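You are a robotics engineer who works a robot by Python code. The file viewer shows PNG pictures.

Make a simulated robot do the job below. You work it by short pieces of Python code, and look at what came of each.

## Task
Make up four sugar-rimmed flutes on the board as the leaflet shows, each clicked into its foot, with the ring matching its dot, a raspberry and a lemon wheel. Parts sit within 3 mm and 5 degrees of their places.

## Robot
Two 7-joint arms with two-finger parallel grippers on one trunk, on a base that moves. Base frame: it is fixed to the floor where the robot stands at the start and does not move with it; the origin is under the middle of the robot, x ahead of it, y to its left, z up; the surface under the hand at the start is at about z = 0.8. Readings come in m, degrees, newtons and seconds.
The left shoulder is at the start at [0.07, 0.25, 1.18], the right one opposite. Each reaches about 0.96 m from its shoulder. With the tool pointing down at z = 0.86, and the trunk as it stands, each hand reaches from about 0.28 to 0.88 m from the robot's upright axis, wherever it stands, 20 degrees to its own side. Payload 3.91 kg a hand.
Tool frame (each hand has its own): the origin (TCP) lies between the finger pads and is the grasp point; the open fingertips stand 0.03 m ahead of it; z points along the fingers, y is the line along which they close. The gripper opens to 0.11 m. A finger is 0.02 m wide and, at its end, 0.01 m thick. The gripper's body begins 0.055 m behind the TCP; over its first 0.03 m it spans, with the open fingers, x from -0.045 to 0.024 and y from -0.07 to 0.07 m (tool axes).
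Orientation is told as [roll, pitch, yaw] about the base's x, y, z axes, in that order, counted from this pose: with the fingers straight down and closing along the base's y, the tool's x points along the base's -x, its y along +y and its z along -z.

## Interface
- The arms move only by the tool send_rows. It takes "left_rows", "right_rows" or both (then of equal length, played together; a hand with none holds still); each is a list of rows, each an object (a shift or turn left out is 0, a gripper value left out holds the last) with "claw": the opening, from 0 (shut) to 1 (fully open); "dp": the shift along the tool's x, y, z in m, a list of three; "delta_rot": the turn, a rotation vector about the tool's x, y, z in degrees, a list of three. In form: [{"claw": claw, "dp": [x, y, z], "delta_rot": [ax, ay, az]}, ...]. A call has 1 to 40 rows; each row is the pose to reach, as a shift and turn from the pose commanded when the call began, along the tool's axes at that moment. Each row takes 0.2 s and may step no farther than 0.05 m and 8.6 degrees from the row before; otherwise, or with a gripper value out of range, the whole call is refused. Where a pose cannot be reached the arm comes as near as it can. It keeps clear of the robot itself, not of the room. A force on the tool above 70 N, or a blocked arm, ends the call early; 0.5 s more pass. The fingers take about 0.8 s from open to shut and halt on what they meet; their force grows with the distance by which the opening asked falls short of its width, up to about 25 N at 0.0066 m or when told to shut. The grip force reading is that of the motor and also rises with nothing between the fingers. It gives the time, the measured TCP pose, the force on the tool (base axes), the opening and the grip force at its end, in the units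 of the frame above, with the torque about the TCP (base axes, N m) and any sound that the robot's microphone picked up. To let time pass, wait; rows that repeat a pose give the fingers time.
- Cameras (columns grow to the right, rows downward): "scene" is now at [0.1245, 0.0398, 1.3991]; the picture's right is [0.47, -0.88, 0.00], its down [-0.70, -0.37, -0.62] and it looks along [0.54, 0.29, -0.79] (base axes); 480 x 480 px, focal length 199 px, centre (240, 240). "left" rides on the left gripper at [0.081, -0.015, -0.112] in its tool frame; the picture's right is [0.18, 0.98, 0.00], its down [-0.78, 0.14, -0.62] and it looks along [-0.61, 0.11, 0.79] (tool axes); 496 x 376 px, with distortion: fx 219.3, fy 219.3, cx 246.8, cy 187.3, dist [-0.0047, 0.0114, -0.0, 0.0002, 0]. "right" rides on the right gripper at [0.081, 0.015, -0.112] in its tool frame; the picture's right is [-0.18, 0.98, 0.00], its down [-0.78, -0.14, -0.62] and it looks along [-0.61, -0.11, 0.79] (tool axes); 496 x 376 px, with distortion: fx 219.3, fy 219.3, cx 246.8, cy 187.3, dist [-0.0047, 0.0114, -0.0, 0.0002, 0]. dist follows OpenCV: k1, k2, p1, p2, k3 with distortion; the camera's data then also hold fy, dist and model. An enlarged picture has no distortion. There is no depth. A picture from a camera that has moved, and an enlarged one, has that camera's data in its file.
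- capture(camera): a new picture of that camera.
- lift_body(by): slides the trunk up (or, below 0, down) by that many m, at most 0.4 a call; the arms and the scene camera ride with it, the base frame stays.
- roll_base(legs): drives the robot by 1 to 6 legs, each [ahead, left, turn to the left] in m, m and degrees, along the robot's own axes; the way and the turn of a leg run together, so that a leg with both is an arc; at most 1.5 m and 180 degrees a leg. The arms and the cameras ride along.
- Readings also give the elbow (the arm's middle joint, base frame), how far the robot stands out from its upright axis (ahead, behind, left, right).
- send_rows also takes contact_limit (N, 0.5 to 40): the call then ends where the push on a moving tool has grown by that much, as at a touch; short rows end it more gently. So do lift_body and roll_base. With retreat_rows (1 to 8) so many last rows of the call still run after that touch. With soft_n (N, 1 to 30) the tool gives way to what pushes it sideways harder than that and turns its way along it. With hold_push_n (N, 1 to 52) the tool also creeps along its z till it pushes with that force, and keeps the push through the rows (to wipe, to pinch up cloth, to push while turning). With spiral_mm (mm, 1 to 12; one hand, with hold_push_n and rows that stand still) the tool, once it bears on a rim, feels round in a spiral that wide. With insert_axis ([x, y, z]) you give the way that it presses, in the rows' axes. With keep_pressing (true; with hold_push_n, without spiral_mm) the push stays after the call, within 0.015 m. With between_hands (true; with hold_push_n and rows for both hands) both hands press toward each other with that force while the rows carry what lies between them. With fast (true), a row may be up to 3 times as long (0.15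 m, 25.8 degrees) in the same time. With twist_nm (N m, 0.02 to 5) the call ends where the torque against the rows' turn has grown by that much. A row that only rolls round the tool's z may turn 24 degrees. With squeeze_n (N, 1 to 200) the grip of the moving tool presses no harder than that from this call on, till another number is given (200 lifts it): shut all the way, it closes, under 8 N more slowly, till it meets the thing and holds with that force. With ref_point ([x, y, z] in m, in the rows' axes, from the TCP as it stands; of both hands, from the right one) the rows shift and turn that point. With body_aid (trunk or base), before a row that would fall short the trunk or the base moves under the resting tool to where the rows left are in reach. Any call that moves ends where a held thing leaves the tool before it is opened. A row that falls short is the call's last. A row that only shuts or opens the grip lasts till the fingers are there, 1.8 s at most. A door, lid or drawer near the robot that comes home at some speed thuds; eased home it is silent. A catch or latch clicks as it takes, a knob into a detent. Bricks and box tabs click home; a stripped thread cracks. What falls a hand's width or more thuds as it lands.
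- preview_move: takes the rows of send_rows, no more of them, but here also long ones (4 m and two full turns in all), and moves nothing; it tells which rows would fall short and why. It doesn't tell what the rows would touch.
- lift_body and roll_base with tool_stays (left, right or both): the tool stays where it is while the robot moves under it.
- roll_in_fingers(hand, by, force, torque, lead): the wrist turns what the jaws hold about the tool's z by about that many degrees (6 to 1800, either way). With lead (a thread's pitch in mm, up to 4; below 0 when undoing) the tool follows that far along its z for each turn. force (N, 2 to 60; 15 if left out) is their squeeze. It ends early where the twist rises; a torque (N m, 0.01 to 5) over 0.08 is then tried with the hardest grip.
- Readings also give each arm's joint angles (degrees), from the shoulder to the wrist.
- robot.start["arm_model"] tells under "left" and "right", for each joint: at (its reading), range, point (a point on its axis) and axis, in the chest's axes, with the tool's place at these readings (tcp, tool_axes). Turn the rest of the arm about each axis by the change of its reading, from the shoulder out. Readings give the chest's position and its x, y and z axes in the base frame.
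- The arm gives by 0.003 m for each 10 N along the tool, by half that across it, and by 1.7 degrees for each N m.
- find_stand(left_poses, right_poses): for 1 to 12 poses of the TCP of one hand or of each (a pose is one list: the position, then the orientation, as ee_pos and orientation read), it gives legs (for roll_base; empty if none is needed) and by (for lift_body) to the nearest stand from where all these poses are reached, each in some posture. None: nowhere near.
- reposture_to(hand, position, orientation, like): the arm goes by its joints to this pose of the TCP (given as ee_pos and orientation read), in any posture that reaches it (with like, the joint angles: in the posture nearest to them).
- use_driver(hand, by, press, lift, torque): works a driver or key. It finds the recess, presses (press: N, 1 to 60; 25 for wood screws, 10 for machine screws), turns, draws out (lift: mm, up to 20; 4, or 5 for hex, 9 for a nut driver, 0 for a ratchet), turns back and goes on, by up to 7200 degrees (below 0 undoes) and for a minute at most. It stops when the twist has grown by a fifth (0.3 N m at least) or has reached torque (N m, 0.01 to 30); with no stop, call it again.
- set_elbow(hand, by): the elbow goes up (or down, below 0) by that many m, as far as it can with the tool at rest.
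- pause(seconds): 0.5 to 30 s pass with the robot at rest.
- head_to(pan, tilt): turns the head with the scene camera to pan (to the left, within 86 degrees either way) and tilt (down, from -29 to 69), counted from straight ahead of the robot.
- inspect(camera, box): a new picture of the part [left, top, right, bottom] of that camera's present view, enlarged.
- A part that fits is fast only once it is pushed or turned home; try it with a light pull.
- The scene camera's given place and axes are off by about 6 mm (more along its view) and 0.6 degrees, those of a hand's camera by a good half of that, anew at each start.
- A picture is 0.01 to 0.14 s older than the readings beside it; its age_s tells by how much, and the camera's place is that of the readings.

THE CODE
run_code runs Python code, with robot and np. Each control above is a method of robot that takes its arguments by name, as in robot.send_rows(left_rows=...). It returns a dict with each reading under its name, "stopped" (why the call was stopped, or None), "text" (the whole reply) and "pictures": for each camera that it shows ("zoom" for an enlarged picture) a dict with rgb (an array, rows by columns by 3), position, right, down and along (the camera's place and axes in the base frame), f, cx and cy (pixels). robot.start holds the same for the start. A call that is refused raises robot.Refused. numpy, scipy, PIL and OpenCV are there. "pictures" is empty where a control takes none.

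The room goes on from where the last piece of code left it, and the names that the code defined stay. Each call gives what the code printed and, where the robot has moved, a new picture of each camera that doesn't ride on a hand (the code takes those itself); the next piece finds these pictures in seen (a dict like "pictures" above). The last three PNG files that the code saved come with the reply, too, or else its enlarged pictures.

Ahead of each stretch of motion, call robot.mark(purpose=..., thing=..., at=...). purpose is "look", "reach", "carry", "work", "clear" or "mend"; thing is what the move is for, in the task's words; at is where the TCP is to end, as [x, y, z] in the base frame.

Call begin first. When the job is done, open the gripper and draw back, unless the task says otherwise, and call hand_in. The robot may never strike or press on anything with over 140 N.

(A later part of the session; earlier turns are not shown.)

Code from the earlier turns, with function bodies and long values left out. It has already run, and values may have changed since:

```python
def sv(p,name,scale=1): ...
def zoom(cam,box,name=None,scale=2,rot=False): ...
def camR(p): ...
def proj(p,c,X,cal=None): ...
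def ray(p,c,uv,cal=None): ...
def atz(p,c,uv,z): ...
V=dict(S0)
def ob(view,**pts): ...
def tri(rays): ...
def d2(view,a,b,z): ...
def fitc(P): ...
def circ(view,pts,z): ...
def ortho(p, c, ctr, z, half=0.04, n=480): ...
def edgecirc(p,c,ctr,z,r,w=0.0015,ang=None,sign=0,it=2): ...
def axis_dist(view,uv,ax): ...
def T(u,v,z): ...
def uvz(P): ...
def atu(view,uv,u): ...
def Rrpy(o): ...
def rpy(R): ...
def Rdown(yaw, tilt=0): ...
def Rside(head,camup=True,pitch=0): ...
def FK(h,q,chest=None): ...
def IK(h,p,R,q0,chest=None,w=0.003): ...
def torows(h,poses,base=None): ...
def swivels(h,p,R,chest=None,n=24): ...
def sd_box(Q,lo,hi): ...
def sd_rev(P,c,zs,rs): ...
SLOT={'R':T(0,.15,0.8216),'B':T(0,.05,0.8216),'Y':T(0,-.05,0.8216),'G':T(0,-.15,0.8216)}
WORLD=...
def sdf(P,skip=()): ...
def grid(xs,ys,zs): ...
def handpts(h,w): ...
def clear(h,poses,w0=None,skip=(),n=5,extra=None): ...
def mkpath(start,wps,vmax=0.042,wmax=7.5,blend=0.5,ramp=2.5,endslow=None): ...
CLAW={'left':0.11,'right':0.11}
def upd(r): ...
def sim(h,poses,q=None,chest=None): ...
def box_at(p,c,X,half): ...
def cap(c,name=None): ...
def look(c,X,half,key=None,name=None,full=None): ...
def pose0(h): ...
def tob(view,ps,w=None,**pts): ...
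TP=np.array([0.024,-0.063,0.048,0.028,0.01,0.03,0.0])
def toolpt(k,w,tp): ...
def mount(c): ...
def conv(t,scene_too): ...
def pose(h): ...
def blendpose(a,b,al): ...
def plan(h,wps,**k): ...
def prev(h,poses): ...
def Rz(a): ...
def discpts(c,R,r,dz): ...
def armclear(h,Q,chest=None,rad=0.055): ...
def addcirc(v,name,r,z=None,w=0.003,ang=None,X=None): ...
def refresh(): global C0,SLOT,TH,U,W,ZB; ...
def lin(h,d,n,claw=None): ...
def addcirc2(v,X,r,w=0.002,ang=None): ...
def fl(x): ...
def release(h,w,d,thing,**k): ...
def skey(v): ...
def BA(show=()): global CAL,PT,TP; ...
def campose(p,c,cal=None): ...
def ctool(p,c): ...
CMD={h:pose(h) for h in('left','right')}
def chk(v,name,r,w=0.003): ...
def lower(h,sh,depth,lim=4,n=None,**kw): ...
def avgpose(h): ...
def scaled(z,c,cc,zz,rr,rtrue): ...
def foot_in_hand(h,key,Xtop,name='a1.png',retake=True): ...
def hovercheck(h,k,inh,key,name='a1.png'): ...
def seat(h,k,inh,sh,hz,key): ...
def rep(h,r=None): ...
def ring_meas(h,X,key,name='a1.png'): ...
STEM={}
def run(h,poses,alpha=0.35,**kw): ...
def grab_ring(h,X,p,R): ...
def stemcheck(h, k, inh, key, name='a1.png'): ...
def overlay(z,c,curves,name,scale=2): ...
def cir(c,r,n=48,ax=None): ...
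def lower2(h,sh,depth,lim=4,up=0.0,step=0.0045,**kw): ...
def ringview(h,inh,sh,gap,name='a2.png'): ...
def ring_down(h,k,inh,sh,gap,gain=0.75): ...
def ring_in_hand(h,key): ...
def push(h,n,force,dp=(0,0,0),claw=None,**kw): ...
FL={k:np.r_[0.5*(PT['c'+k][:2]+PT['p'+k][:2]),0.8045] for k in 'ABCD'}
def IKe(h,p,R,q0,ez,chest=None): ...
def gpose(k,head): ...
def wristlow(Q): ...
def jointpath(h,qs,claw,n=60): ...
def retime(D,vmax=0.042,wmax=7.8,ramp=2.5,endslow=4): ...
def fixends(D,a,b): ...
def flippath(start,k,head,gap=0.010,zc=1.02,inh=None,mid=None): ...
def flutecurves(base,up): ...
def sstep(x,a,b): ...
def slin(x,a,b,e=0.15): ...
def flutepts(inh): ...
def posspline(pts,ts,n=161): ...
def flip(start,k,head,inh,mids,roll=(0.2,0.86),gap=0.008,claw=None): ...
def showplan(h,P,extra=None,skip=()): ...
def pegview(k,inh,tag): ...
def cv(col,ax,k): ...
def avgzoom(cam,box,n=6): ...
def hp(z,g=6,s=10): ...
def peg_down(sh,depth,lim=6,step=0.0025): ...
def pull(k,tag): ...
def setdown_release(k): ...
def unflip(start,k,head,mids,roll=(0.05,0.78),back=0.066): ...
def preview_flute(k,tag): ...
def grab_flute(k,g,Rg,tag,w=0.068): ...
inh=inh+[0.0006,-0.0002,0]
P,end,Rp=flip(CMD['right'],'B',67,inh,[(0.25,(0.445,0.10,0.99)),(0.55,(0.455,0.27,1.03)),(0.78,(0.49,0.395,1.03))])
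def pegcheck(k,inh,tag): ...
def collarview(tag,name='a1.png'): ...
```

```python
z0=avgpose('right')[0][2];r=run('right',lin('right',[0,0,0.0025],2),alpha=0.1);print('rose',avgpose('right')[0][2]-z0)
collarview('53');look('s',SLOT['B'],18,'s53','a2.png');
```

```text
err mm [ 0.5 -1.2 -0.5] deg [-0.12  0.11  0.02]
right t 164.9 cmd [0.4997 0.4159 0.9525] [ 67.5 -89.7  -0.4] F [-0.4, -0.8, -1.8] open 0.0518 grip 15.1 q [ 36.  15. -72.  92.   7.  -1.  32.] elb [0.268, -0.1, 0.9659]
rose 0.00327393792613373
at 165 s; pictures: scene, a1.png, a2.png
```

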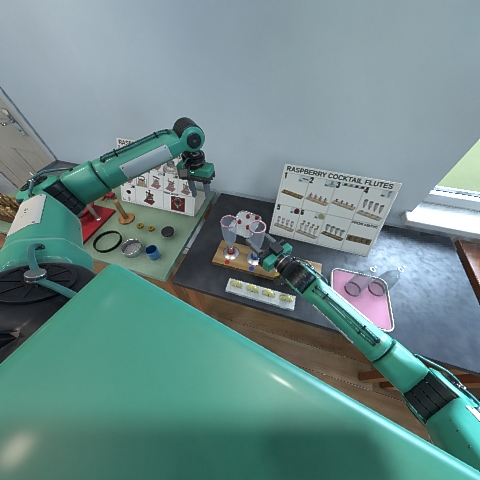

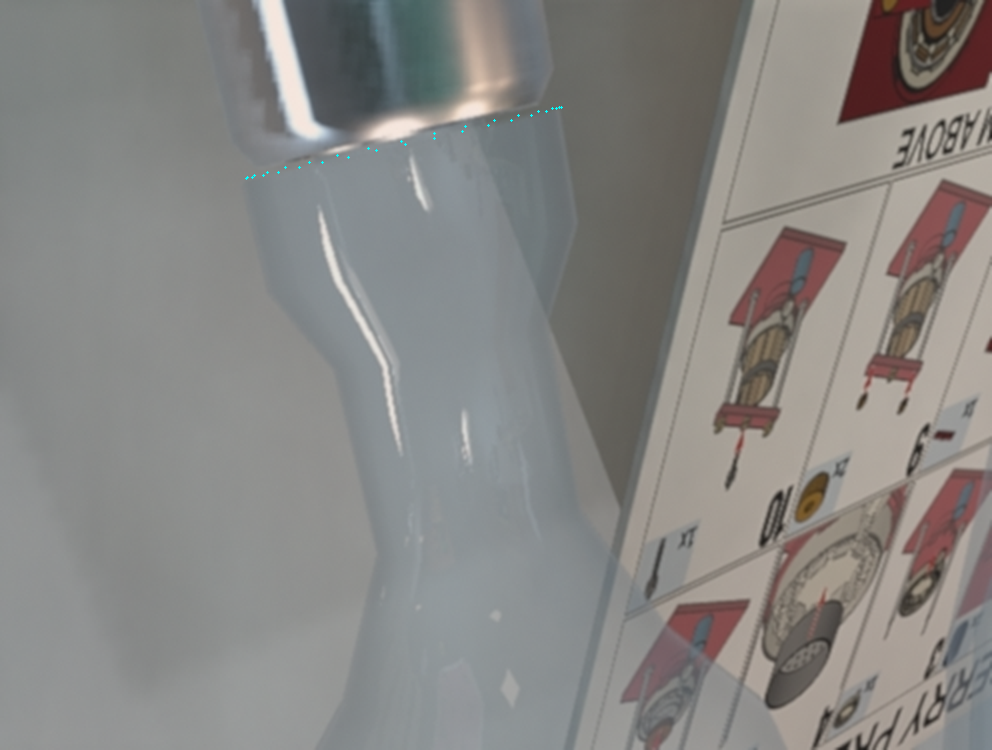

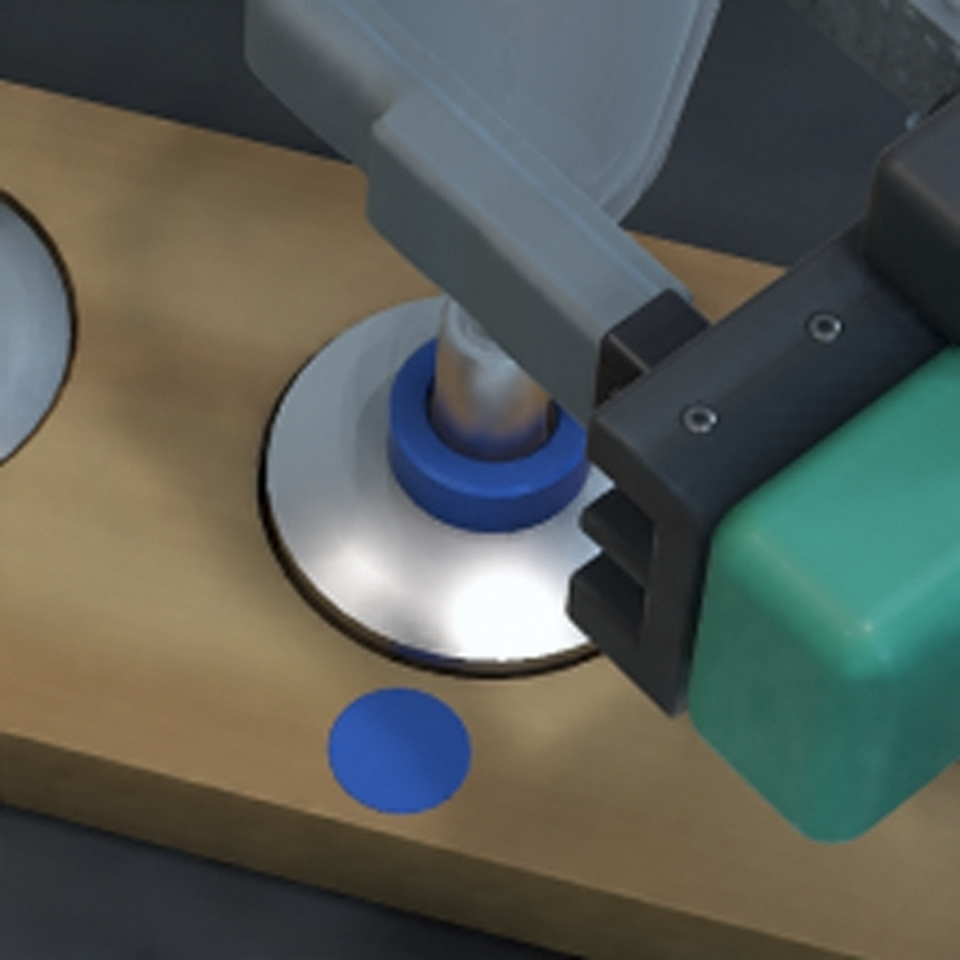

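```python
def setdown_release(k):
    robot.mark(purpose='carry',thing='flute back into its recess',at=fl(CMD['right'][0]-[0,0,0.003]))
    r=run('right',lin('right',[0,0,-0.0075],5),contact_limit=3)
    pa,Ra=avgpose('right');print('collar over stem mm',((pa+Ra@inh-STEM[k])*1000).round(1))
    assert (pa+Ra@inh-STEM[k])[2]<0.004
    p,R=CMD['right'];d=np.array([0,0,0.06])-0.055*R[:,2]
    WORLD['F'+k]=('up',(p+R@inh)[:2])
    P=[(p,R,0.074)]+mkpath((p,R,0.074),[(p+[0,0,0.02]-0.008*R[:,2],R,None),(p+d,R,None)],vmax=0.03,endslow=0.5);print(clear('right',P,n=4))
    robot.mark(purpose='clear',thing='flute',at=fl(p+d))
    return run('right',P)
r=setdown_release('B')
for head in(12,16,20,25,30):
    g,Rg=gpose('C',head);print(head,clear('right',[(g-s*Rg[:,2],Rg,0.068) for s in(0,.02,.04,.06)],skip=('fC',),n=4))
P,g,Rg=unflip(CMD['right'],'C',18,[(0.3,(0.455,0.26,1.03)),(0.6,(0.455,0.12,0.995))])
Q=showplan('right',P)
Q2,E=sim('right',[(g,Rg,None)],Q[-1]);print(Q2.round(),wristlow(Q2),wristlow(Q[-3:]))
```

```text
err mm [ 0.8 -0.4 -0. ] deg [-0.06  0.05  0.11]
right t 166.5 cmd [0.5    0.4158 0.9475] [ 63.6 -89.7   3.6] F [0.9, 0.4, 0.5] open 0.0518 grip 15.1 q [ 35.  15. -72.  92.   7.  -1.  31.] elb [0.2697, -0.0985, 0.9585]
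STOPPED stopped in row 5 (right hand): the force on the tool changed by as much as was asked; the commanded pose now lies on the row's line, as far along as the tool got
collar over stem mm [ 1.5 -1.1  1.3]
[(('tip', 'FB'), 10, 2), (('fing', 'FB'), 12, 0), (('cam', 'w2'), 17, 1), (('cam', 'w3'), 19, 0)]
err mm [-0.6 -1.3  1.4] deg [-0.15  0.17 -0.04]
right t 168.2 cmd [0.4785 0.3647 1.0081] [ 56.5 -89.6  10.7] F [-0.4, -0.5, 0.2] open 0.0736 grip 0.0 q [ 37.  24. -71. 106.  10.  -8.  33.] elb [0.2714, -0.1565, 0.9853]
12 [(('body', 'tray'), 12, 0), (('tip', 'fD'), 14, 0), (('wrist', 'tray'), 17, 0), (('fing', 'fD'), 20, 0)]
16 [(('body', 'tray'), 12, 0), (('tip', 'fD'), 15, 0), (('wrist', 'tray'), 17, 0), (('fing', 'fD'), 18, 0)]
20 [(('body', 'tray'), 12, 0), (('fing', 'fD'), 15, 0), (('tip', 'fD'), 16, 0), (('wrist', 'tray'), 16, 0)]
25 [(('body', 'tray'), 12, 0), (('fing', 'fD'), 13, 0), (('wrist', 'tray'), 14, 0), (('tip', 'fD'), 17, 0)]
30 [(('fing', 'fD'), 11, 0), (('body', 'tray'), 12, 0), (('wrist', 'tray'), 13, 0), (('tip', 'fD'), 16, 1)]
28 rows [(('body', 'tray'), 12, 27), (('body', 'table'), 25, 27), (('tip', 'fC'), 32, 27), (('tip', 'FB'), 39, 0), (('tip', 'tray'), 47, 27), (('fing', 'tray'), 47, 27)]
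[[ 37.  26. -71. 109.  10.  -8.  34.]
 [ 35.  35. -69. 117. -10. -10.  16.]
 [ 30.  42. -67. 123. -32. -16.  -2.]
 [ 27.  49. -69. 126. -52. -27. -21.]
 [ 28.  54. -74. 126. -60. -40. -50.]
 [ 25.  55. -77. 113. -71. -50. -61.]] [ 24.  52. -78. 108. -76. -51. -57.] elbow [ 0.15 -0.32  1.04] 0.0 (np.float64(0.085), 'table', 27) every row is in reach
[[ 29.  46. -77. 100. -72. -46. -57.]] (np.float64(0.025236713953620964), 'table') (np.float64(0.07447755570118557), 'table')
at 168 s; pictures: scene
```

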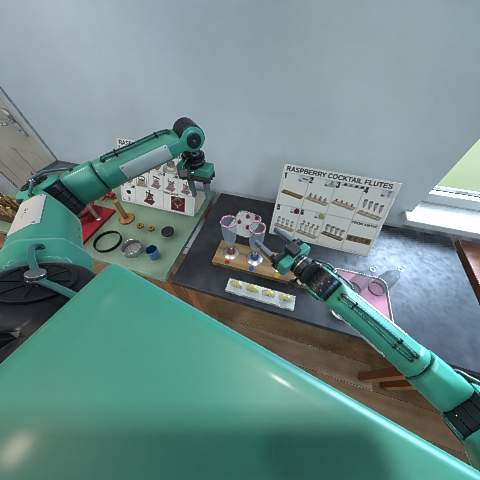

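```python
P=[(p+[0,0,0.003*float(sstep(i/(len(P)-1),0.5,0.95))],R,c) for i,(p,R,c) in enumerate(P)]
robot.mark(purpose='reach',thing='flute bowl in the sugar tray',at=fl(g))
r=run('right',P)
preview_flute('C','54');look('s',T(0,0.1,0.92),50,'s54','a2.png');
```

```text
err mm [-1.8  2.9 -3.9] deg [ 0.12 -0.3  -0.27]
right t 174.4 cmd [0.4833 0.0303 0.8716] [-175.9   89.9   22. ] F [-0.3, 0.3, -0.4] open 0.0707 grip 0.1 q [ 24.  52. -79. 108. -76. -52. -57.] elb [0.1435, -0.319, 1.0441]
rim fit (array([0.5572, 0.0535]), np.float64(0.02773042582065712), np.float64(0.001289990900324555), 55) FL [0.5581 0.0534 0.8045] in tool by camera [0.0013 0.002  0.0781] by map [0.0004 0.003  0.0789]
at 174 s; pictures: scene, a1.png, a2.png
```

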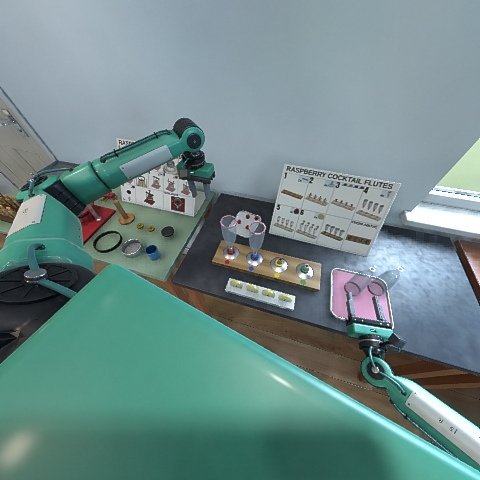

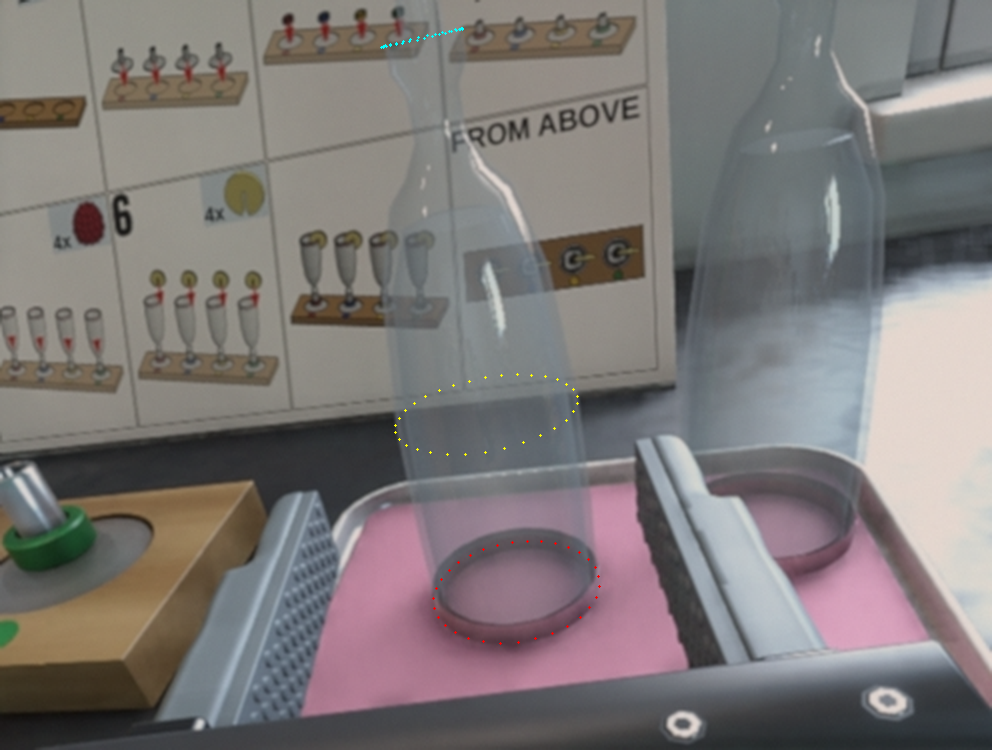

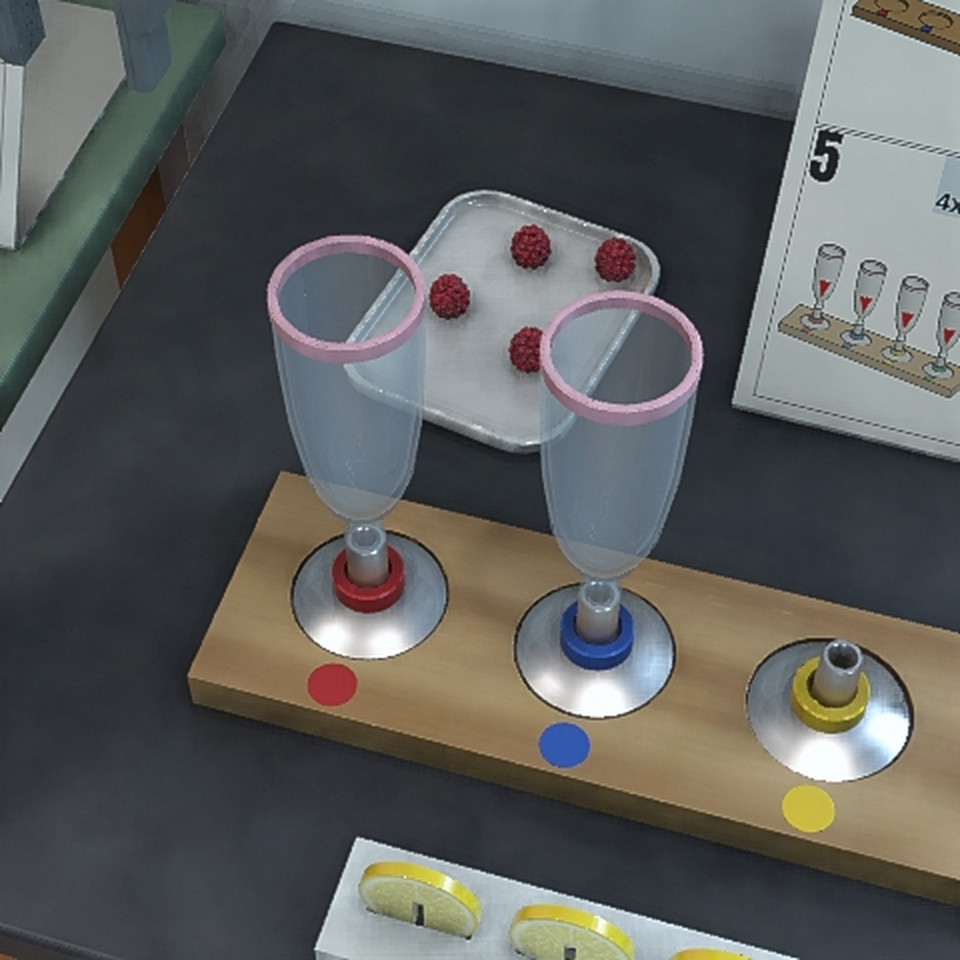

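```python
def grab_flute(k,g,Rg,tag,w=0.068,bl=0.4):
    CMD['right']=blendpose(CMD['right'],avgpose('right'),bl)
    P=plan('right',[(g,Rg,w)],vmax=0.022,endslow=4);print(len(P),clear('right',P,n=4,skip=('f'+k,)))
    r=run('right',P+[(g,Rg,0.0)],squeeze_n=18)
    pa,Ra=avgpose('right');d=Ra.T@(np.r_[FL[k][:2],0.9560]-pa);inh=np.array([d[0],0.0,d[2]]);print('map in hand',d)
    z=avgzoom('right',[175,0,285,83],3);V['r'+tag]=z;pc,Rc=pose('right');overlay(z,'r',[(cir(pc+Rc@inh,.0083,32,Rc[:,0]),'cyan')],'a1.png')
    print('predicted collar centre',2*proj(z,'r',pc+Rc@inh))
    z=look('s',FL[k]+[0,0,0.08],40,'s'+tag);overlay(z,'s',flutecurves(FL[k],[0,0,1]),'a2.png')
    return inh
inh=grab_flute('C',g,Rg,'55')
```

```text
6 [(('body', 'tray'), 12, 5), (('tip', 'fD'), 15, 4), (('wrist', 'tray'), 16, 5), (('fing', 'fD'), 16, 5)]
err mm [-0.2 -0.4  1.7] deg [ 0.01 -0.13 -0.21]
right t 176.8 cmd [0.5466 0.0496 0.8706] [166.7  90.    4.6] F [0.5, -0.5, -0.4] open 0.0531 grip 16.9 q [ 28.  46. -76. 101. -72. -46. -58.] elb [0.1796, -0.2913, 1.0287]
map in hand [ 0.0843 -0.0003  0.0125]
predicted collar centre [[405.8472 147.2553]]
at 177 s; pictures: scene, a1.png, a2.png
```

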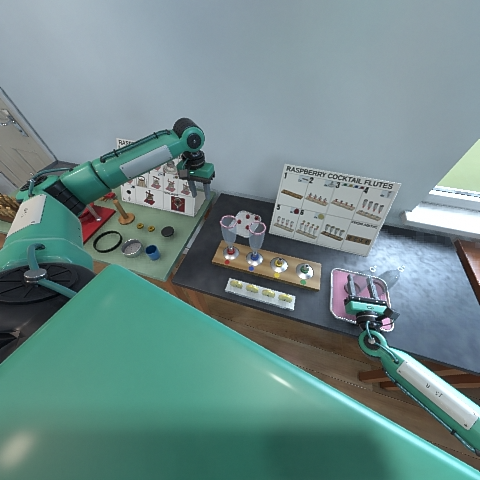

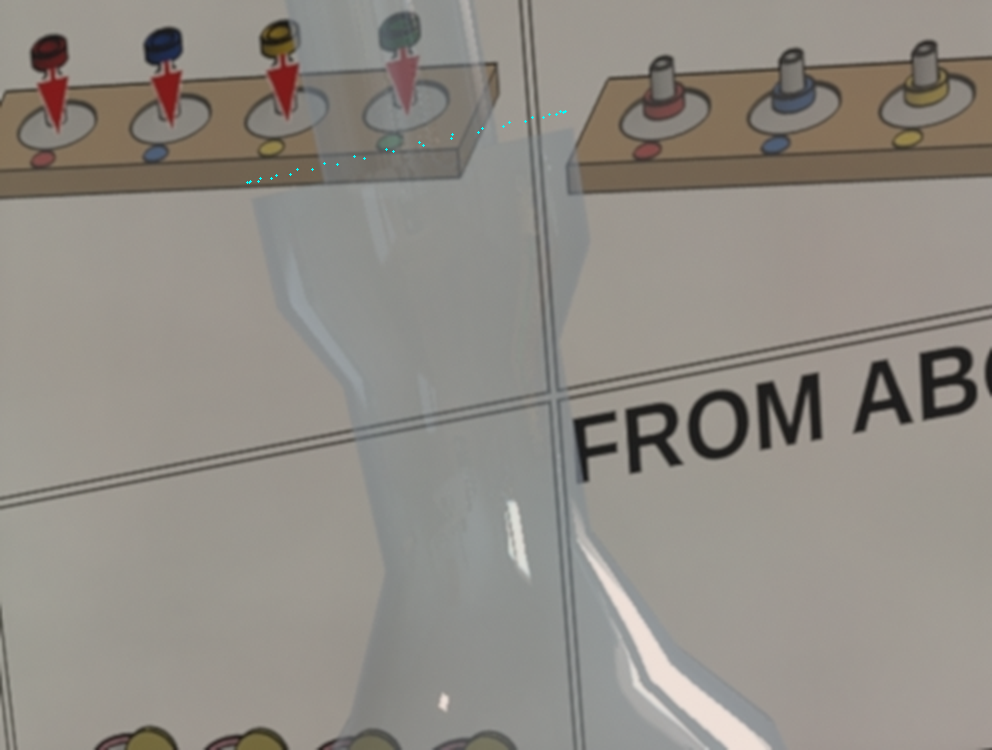

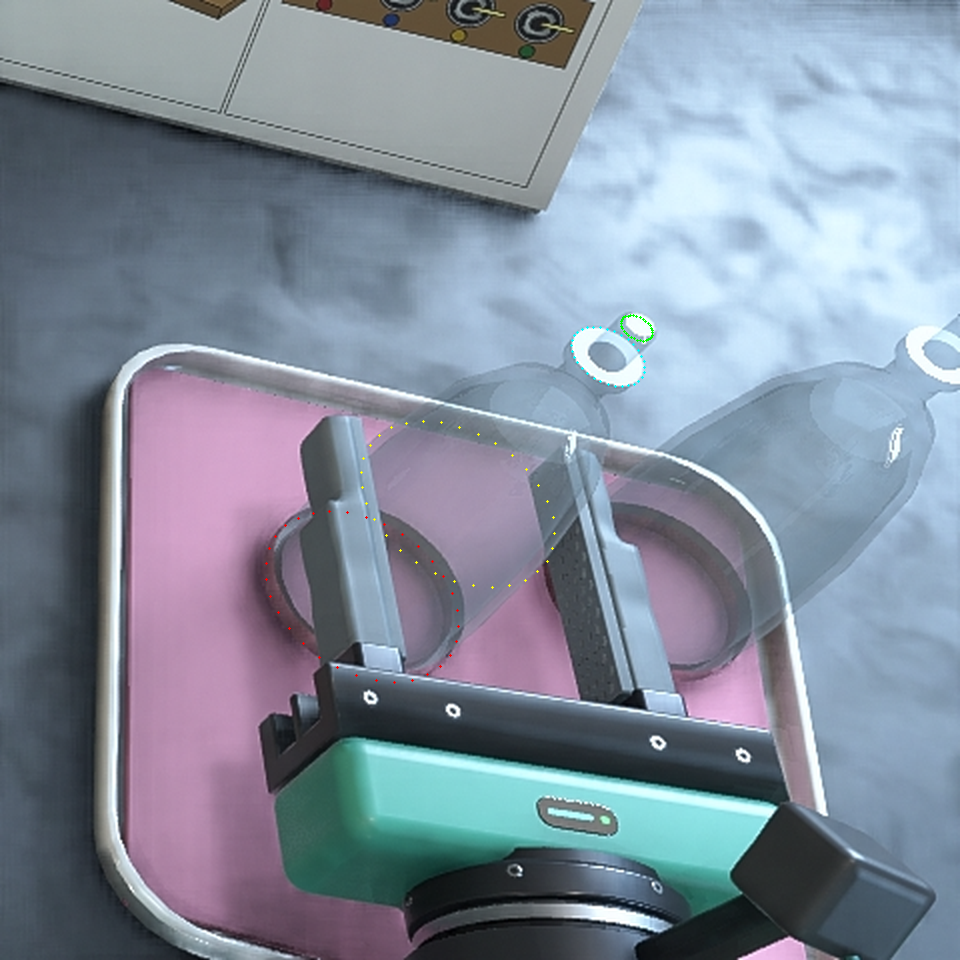

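```python
inh=inh+[-0.00085,0.0001,0];del WORLD['fC']
P,end,Rp=flip(CMD['right'],'Y',65,inh,[(0.25,(0.515,0.115,0.99)),(0.55,(0.495,0.215,1.03)),(0.78,(0.51,0.295,1.03))])
Q=showplan('right',P,flutepts(inh),skip=('tray','table'))
```

```text
30 rows [(('held', 'sY'), 8, 29), (('tip', 'fD'), 23, 0), (('fing', 'fD'), 23, 0), (('cam', 'w3'), 29, 29), (('held', 'fD'), 30, 0), (('held', 'ringY'), 33, 29)]
[[ 29.  47. -76. 103. -70. -46. -60.]
 [ 35.  48. -75. 120. -51. -41. -67.]
 [ 31.  45. -66. 121. -43. -25. -39.]
 [ 31.  42. -63. 118. -24. -11. -19.]
 [ 38.  38. -68. 113.  -1.  -4.   1.]
 [ 41.  32. -70. 108.  20.  -4.  21.]] [ 38.  27. -71.  99.  21.   2.  22.] elbow [ 0.27 -0.18  0.99] 0.0 (np.float64(0.05), 'table', 0) every row is in reach
at 177 s; pictures: scene
```

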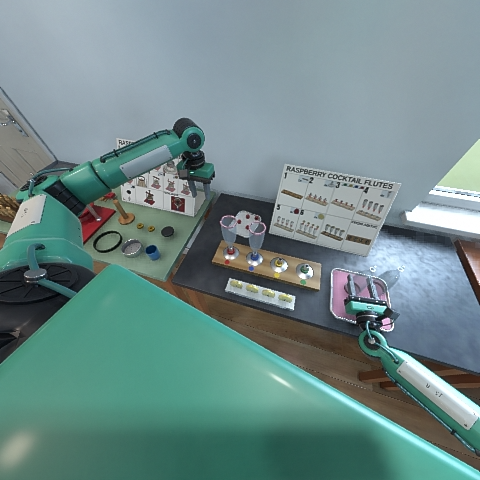

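```python
robot.mark(purpose='carry',thing='flute bowl to the foot at the yellow dot',at=fl(end-[0,0,0.0224]))
r=run('right',P);KK='Y'
off=pegcheck('Y',inh,'56')
pa,Ra=avgpose('right');col=pa+Ra@inh;z=look('s',STEM['Y']+[0,0,0.01],10);overlay(z,'s',cv(col,Ra[:,0],'Y'),'a3.png')
```

```text
err mm [  -7.5 -195.2   29.3] deg [-117.71 -123.57   -4.39]
right t 178.5 cmd [0.511  0.1239 0.9967] [-89.2  80.3 118.6] F [1.3, 0.5, -0.3] open 0.0131 grip 0.0 q [ 35.  49. -75. 121. -52. -42. -70.] elb [0.1979, -0.3013, 1.0549]
STOPPED stopped in row 7 (right hand): the held thing left the tool; the commanded pose is now the measured one
tip-stem mm [   6.2 -215.2  231.7] axis [ 0.0801 -0.1486  0.9856] camera [-0.2 -0.4  0.3]
rim fit - collar mm [ 0.1 -0.9] (np.float64(0.027393612758014208), np.float64(0.0010480352529263505), 51)
at 179 s; pictures: scene, a1.png, a2.png, a3.png
```

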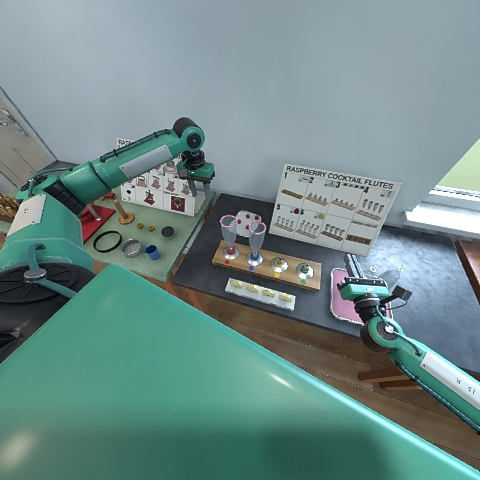

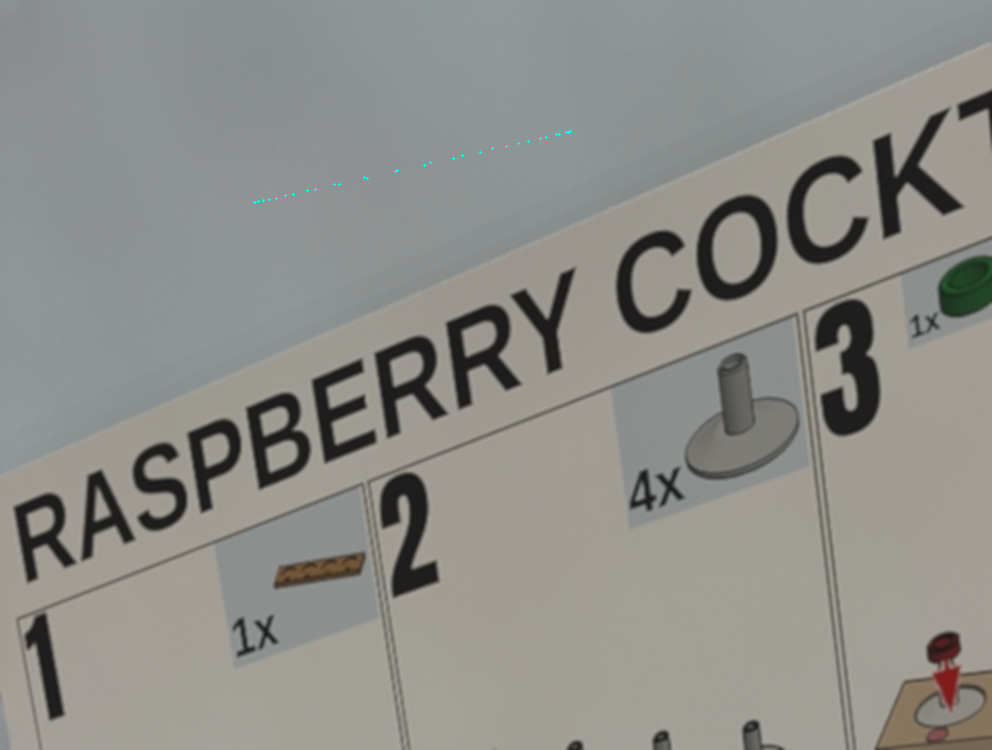

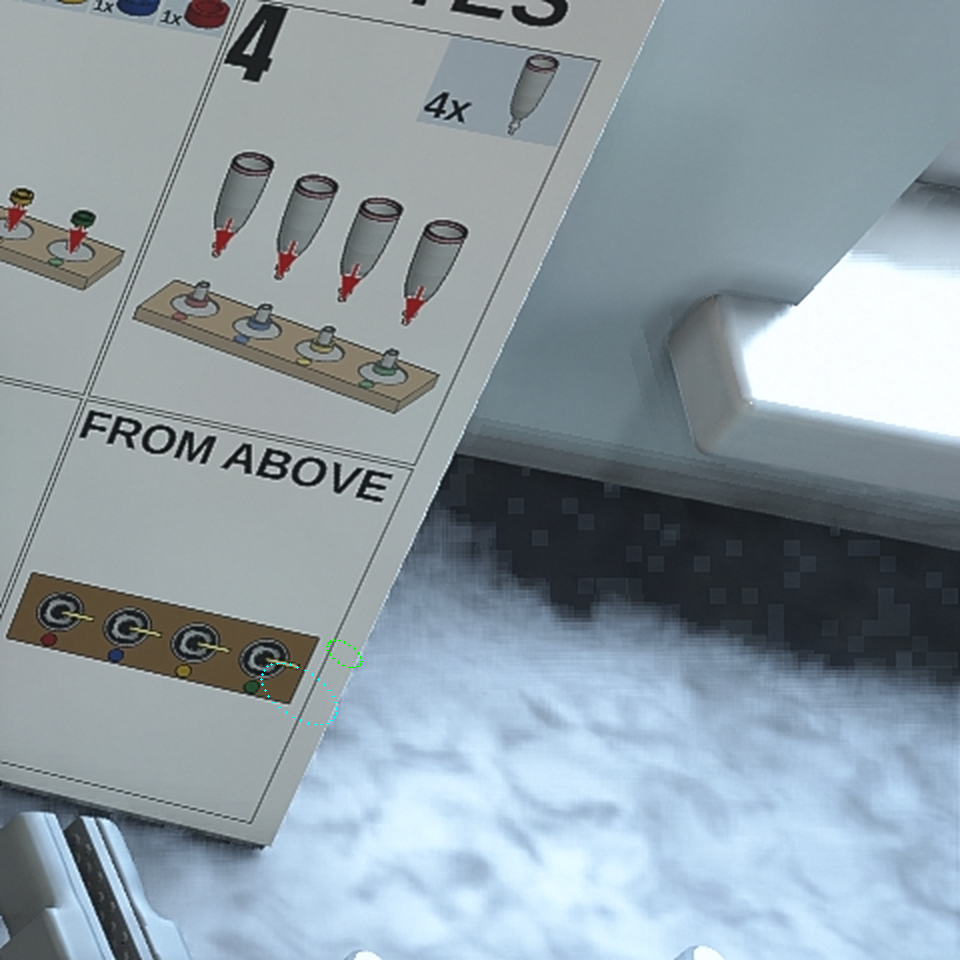

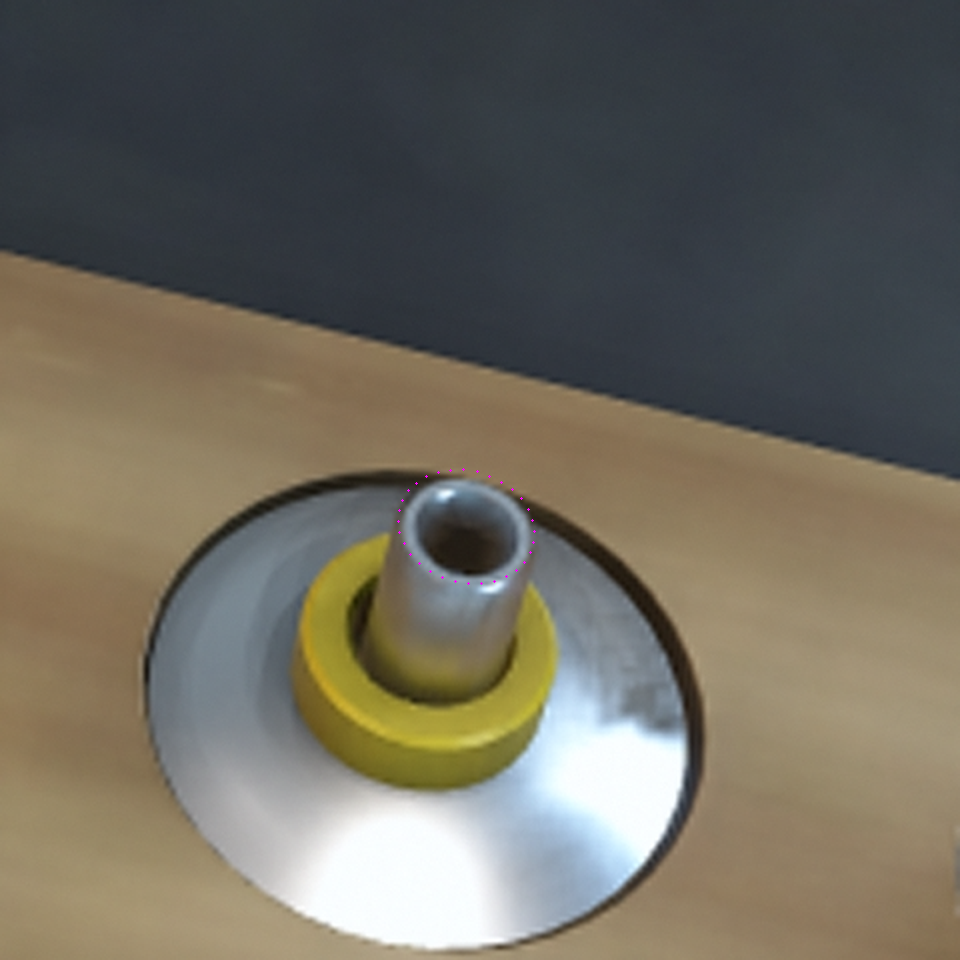

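```python
print(r['text'])
z=look('s',FL['C']+[0,-0.02,0.09],40,'s57');overlay(z,'s',flutecurves(FL['C'],[0,0,1])+flutecurves(FL['D'],[0,0,1]),'a1.png')
pr=cap('r','a2.png')
```

```text
time_s: 178.5
left_ee_pos: [0.5304, 0.6635, 1.0596]
left_orientation: [0.0, 0.1, 9.9]
left_wrist_force: [0.2, 0.4, 0.0]
left_ft_torque: [0.03, -0.01, -0.01]
left_opening: 0.0419
left_grip_force: 0.2
left_joint angles: [57.5, 64.6, -52.1, 101.9, 78.3, -100.2, 42.0]
left_elbow: [0.208, 0.8415, 1.1875]
right_ee_pos: [0.5114, 0.1243, 0.9963]
right_orientation: [-90.0, 80.3, 117.8]
right_wrist_force: [1.3, 0.5, -0.3]
right_ft_torque: [-0.02, -0.05, 0.0]
right_opening: 0.0131
right_grip_force: 0.0
right_joint angles: [34.8, 49.0, -75.4, 121.0, -52.0, -42.1, -70.4]
right_elbow: [0.1979, -0.3013, 1.0549]
right joints allow a turn about the tool's z of: [350.0, -140.0]
trunk travel left (down, up): [-0.714, 0.226]
robot x, y, heading: [-0.0264, 0.2342, -0.5]
stands out: [0.611, 0.29, 0.687, 0.614]
chest position: [-0.026, 0.2383, 1.2781]
chest axes: [[1.0, -0.0069, -0.003], [0.0069, 1.0, -0.0005], [0.0031, 0.0004, 1.0]]
head pan, tilt: [28.0, 51.8]
stopped in row 7 (right hand): the held thing left the tool; the commanded pose is now the measured one
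at 179 s; pictures: a1.png, a2.png
```

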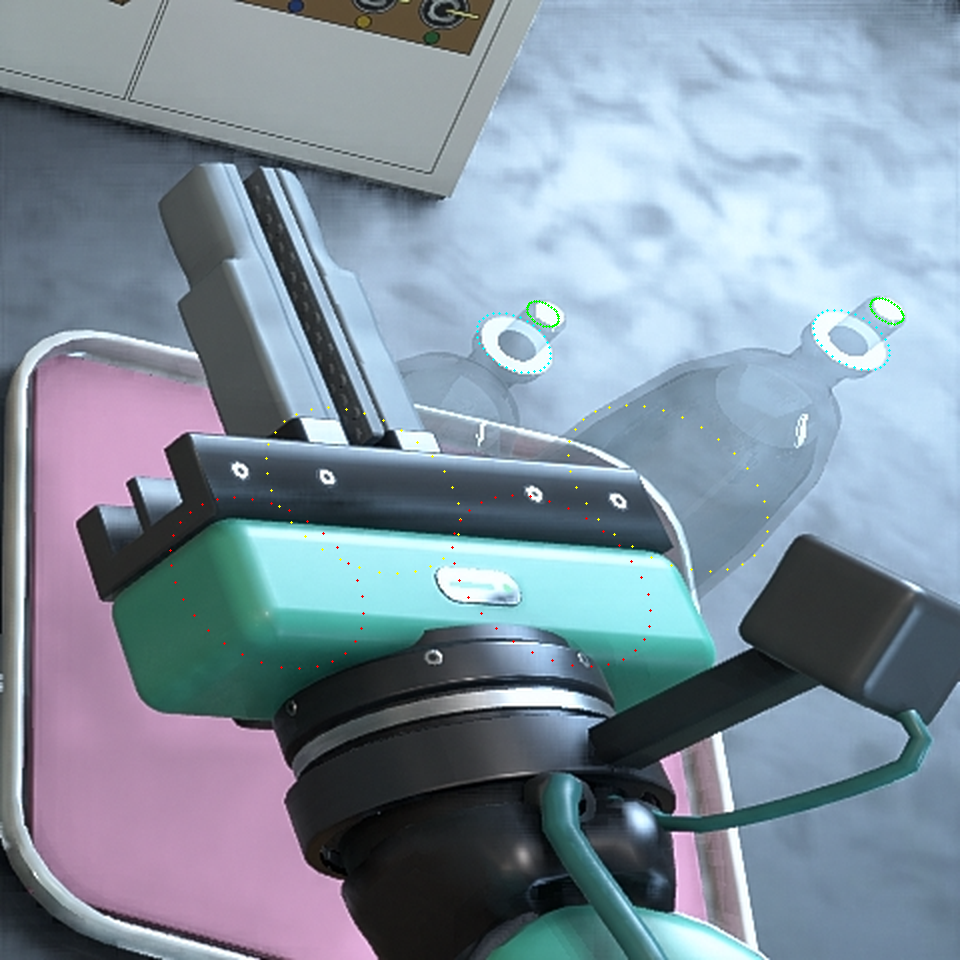

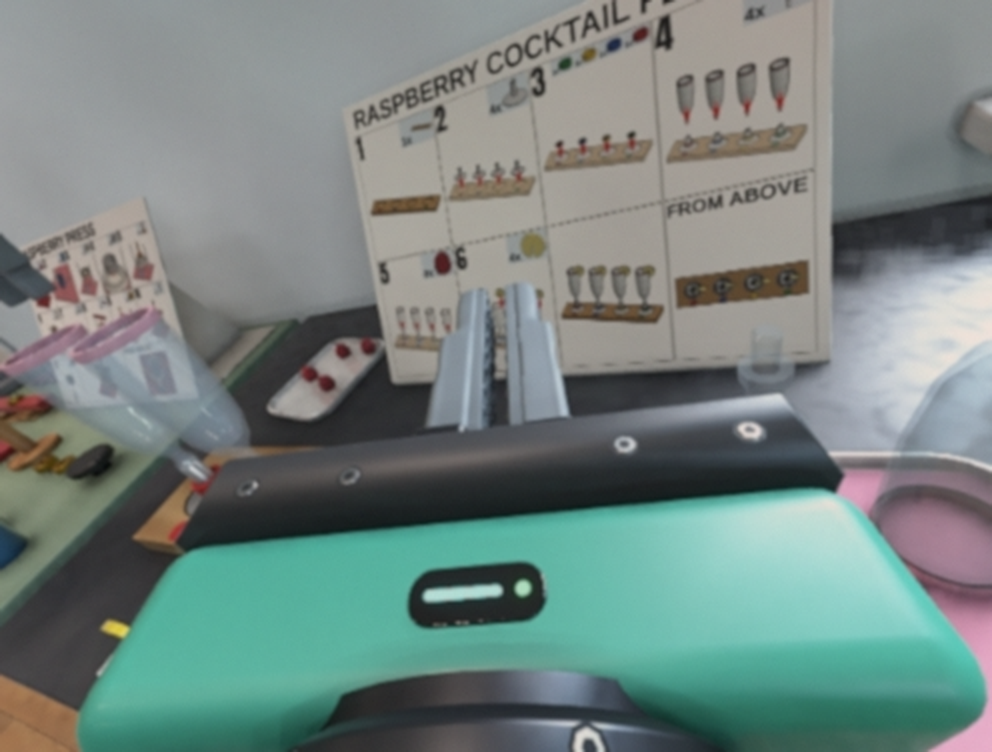

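```python
z=V['s57'];print(atz(z,'s',(258,172.5),0.9544),PT['cC'],atz(z,'s',(425.5,170),0.9544),PT['cD'])
WORLD['fC']=('inv',FL['C'][:2]);CLAW['right']=0.0131
ZG=0.8665;g,Rg=gpose('C',18);pre=g-0.066*Rg[:,2]+[0,0,0.004]
P=plan('right',[(np.array([0.465,0.07,0.96]),Rside(22),0.066),(pre+[0,0,0.02],Rg,0.07),(pre,Rg,0.07)],endslow=4)
Q=showplan('right',P);print(clear('right',[(g,Rg,0.068)],skip=('fC',)))
```

```text
[0.5576 0.0528 0.9544] [0.5574 0.0538 0.9545] [ 0.5989 -0.0236  0.9544] [ 0.5985 -0.0233  0.9544]
7 rows [(('body', 'tray'), 13, 6), (('body', 'table'), 26, 6), (('tip', 'fC'), 31, 3), (('fing', 'fC'), 47, 1), (('tip', 'tray'), 48, 6), (('fing', 'tray'), 48, 6)]
[[ 34.  50. -76. 121. -53. -43. -71.]
 [ 25.  53. -78. 109. -74. -51. -58.]] [ 24.  52. -79. 108. -76. -51. -57.] elbow [ 0.15 -0.32  1.04] 0.0 (np.float64(0.085), 'table', 6) every row is in reach
[(('body', 'tray'), 9, 0), (('wrist', 'tray'), 14, 0), (('tip', 'fD'), 15, 0), (('fing', 'fD'), 16, 0), (('body', 'table'), 22, 0)]
at 179 s; pictures: scene
```

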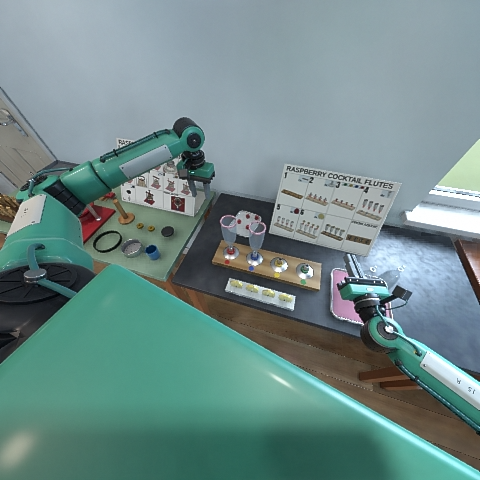

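```python
FL['C'][:2]+=[0.0002,-0.0008];g,Rg=gpose('C',18)
robot.mark(purpose='mend',thing='flute bowl that slipped, to grip it anew',at=fl(g))
r=run('right',P)
preview_flute('C','58')
```

```text
err mm [ 0.4  0.7 -0.9] deg [ 0.16  0.09 -0.18]
right t 181.2 cmd [0.4841 0.0296 0.8702] [-79.   89.9 118.9] F [-0.3, -0.2, 0.7] open 0.0686 grip 0.0 q [ 22.  52. -76. 108. -76. -50. -57.] elb [0.1377, -0.3148, 1.0375]
rim fit (array([0.5589, 0.0536]), np.float64(0.02778119912978258), np.float64(0.0011094780172559234), 58) FL [0.5583 0.0526 0.8045] in tool by camera [-0.0031  0.0014  0.0782] by map [-0.003   0.0012  0.0773]
at 181 s; pictures: scene, a1.png
```

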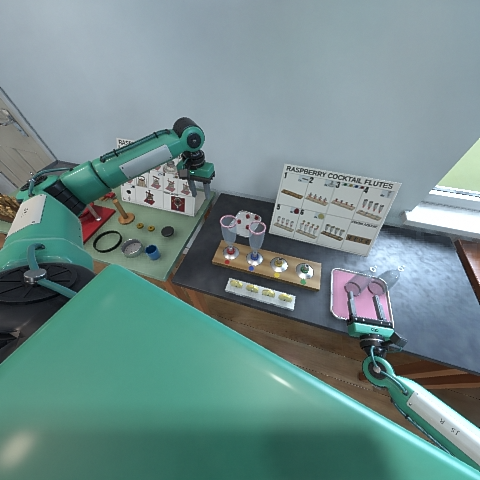

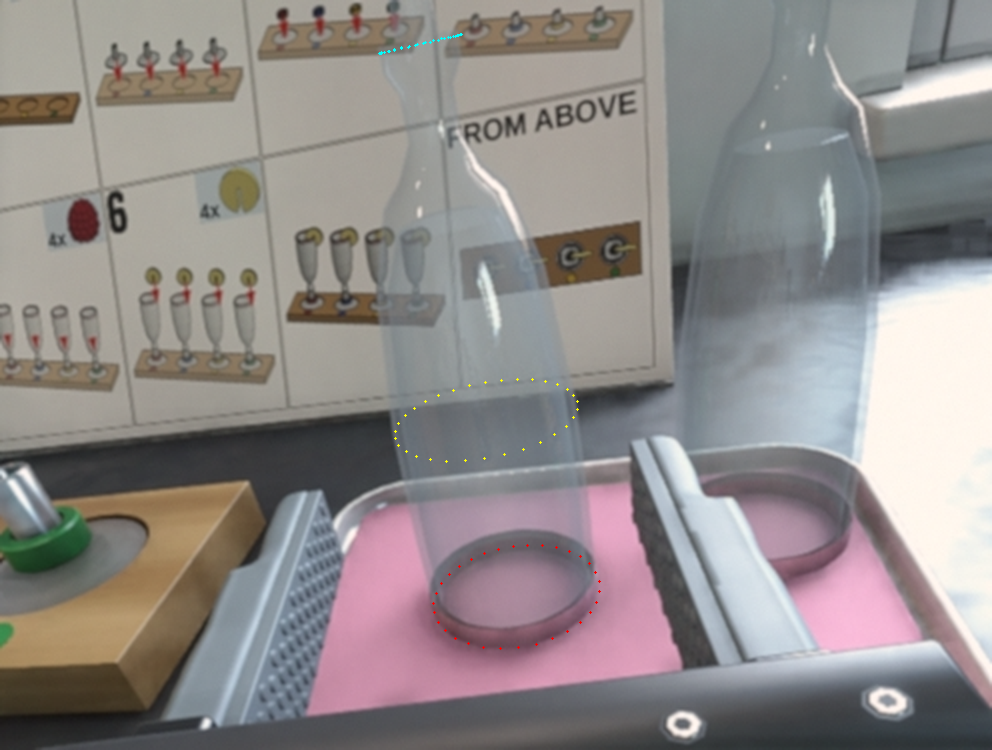

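```python
def grab_flute(k,g,Rg,tag,w=0.068,bl=0.4,sq=21):
    CMD['right']=blendpose(CMD['right'],avgpose('right'),bl)
    P=plan('right',[(g,Rg,w)],vmax=0.022,endslow=4);print(len(P),clear('right',P,n=4,skip=('f'+k,)))
    r=run('right',P+[(g,Rg,0.0)],squeeze_n=sq)
    pa,Ra=avgpose('right');d=Ra.T@(np.r_[FL[k][:2],0.9560]-pa);inh=np.array([d[0],0.0,d[2]]);print('map in hand',d)
    z=avgzoom('right',[175,0,285,83],3);V['r'+tag]=z;pc,Rc=pose('right');overlay(z,'r',[(cir(pc+Rc@inh,.0083,32,Rc[:,0]),'cyan')],'a1.png')
    print('predicted collar centre',2*proj(z,'r',pc+Rc@inh))
    return inh
inh=grab_flute('C',g+[0,0.0005,0],Rg,'59')
robot.mark(purpose='carry',thing='flute bowl out of the sugar',at=fl(CMD['right'][0]+[0,0,0.008]))
p,R=CMD['right'];r=run('right',[(p+[0,0,d],R,None) for d in(0.001,0.0025,0.005,0.008)])
collarview('60','a2.png');z=look('s',FL['C']+[0,0,0.08],40,'s60');overlay(z,'s',flutecurves(FL['C'],[0,0,1]),'a3.png')
```

```text
6 [(('body', 'tray'), 9, 5), (('wrist', 'tray'), 14, 5), (('tip', 'fD'), 15, 4), (('fing', 'fD'), 16, 5)]
err mm [ 1.   1.9 -0.1] deg [ 0.06  0.14 -0.16]
right t 183.5 cmd [0.5473 0.0501 0.8665] [-40.6  89.9 157.4] F [-0.4, 0.5, 2.6] open 0.0537 grip 17.1 q [ 27.  46. -75. 100. -73. -45. -58.] elb [0.176, -0.2881, 1.0232]
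map in hand [0.0896 0.0018 0.0101]
predicted collar centre [[373.8243  10.9731]]
err mm [ 0.3 -0.7  0. ] deg [-0.07  0.22 -0.05]
right t 184.6 cmd [0.5474 0.0498 0.8745] [ -16.3   89.9 -178.4] F [0.2, 0.0, -0.3] open 0.0538 grip 20.0 q [ 28.  46. -75. 102. -71. -45. -59.] elb [0.1763, -0.2923, 1.0247]
at 185 s; pictures: scene, a1.png, a2.png, a3.png
```

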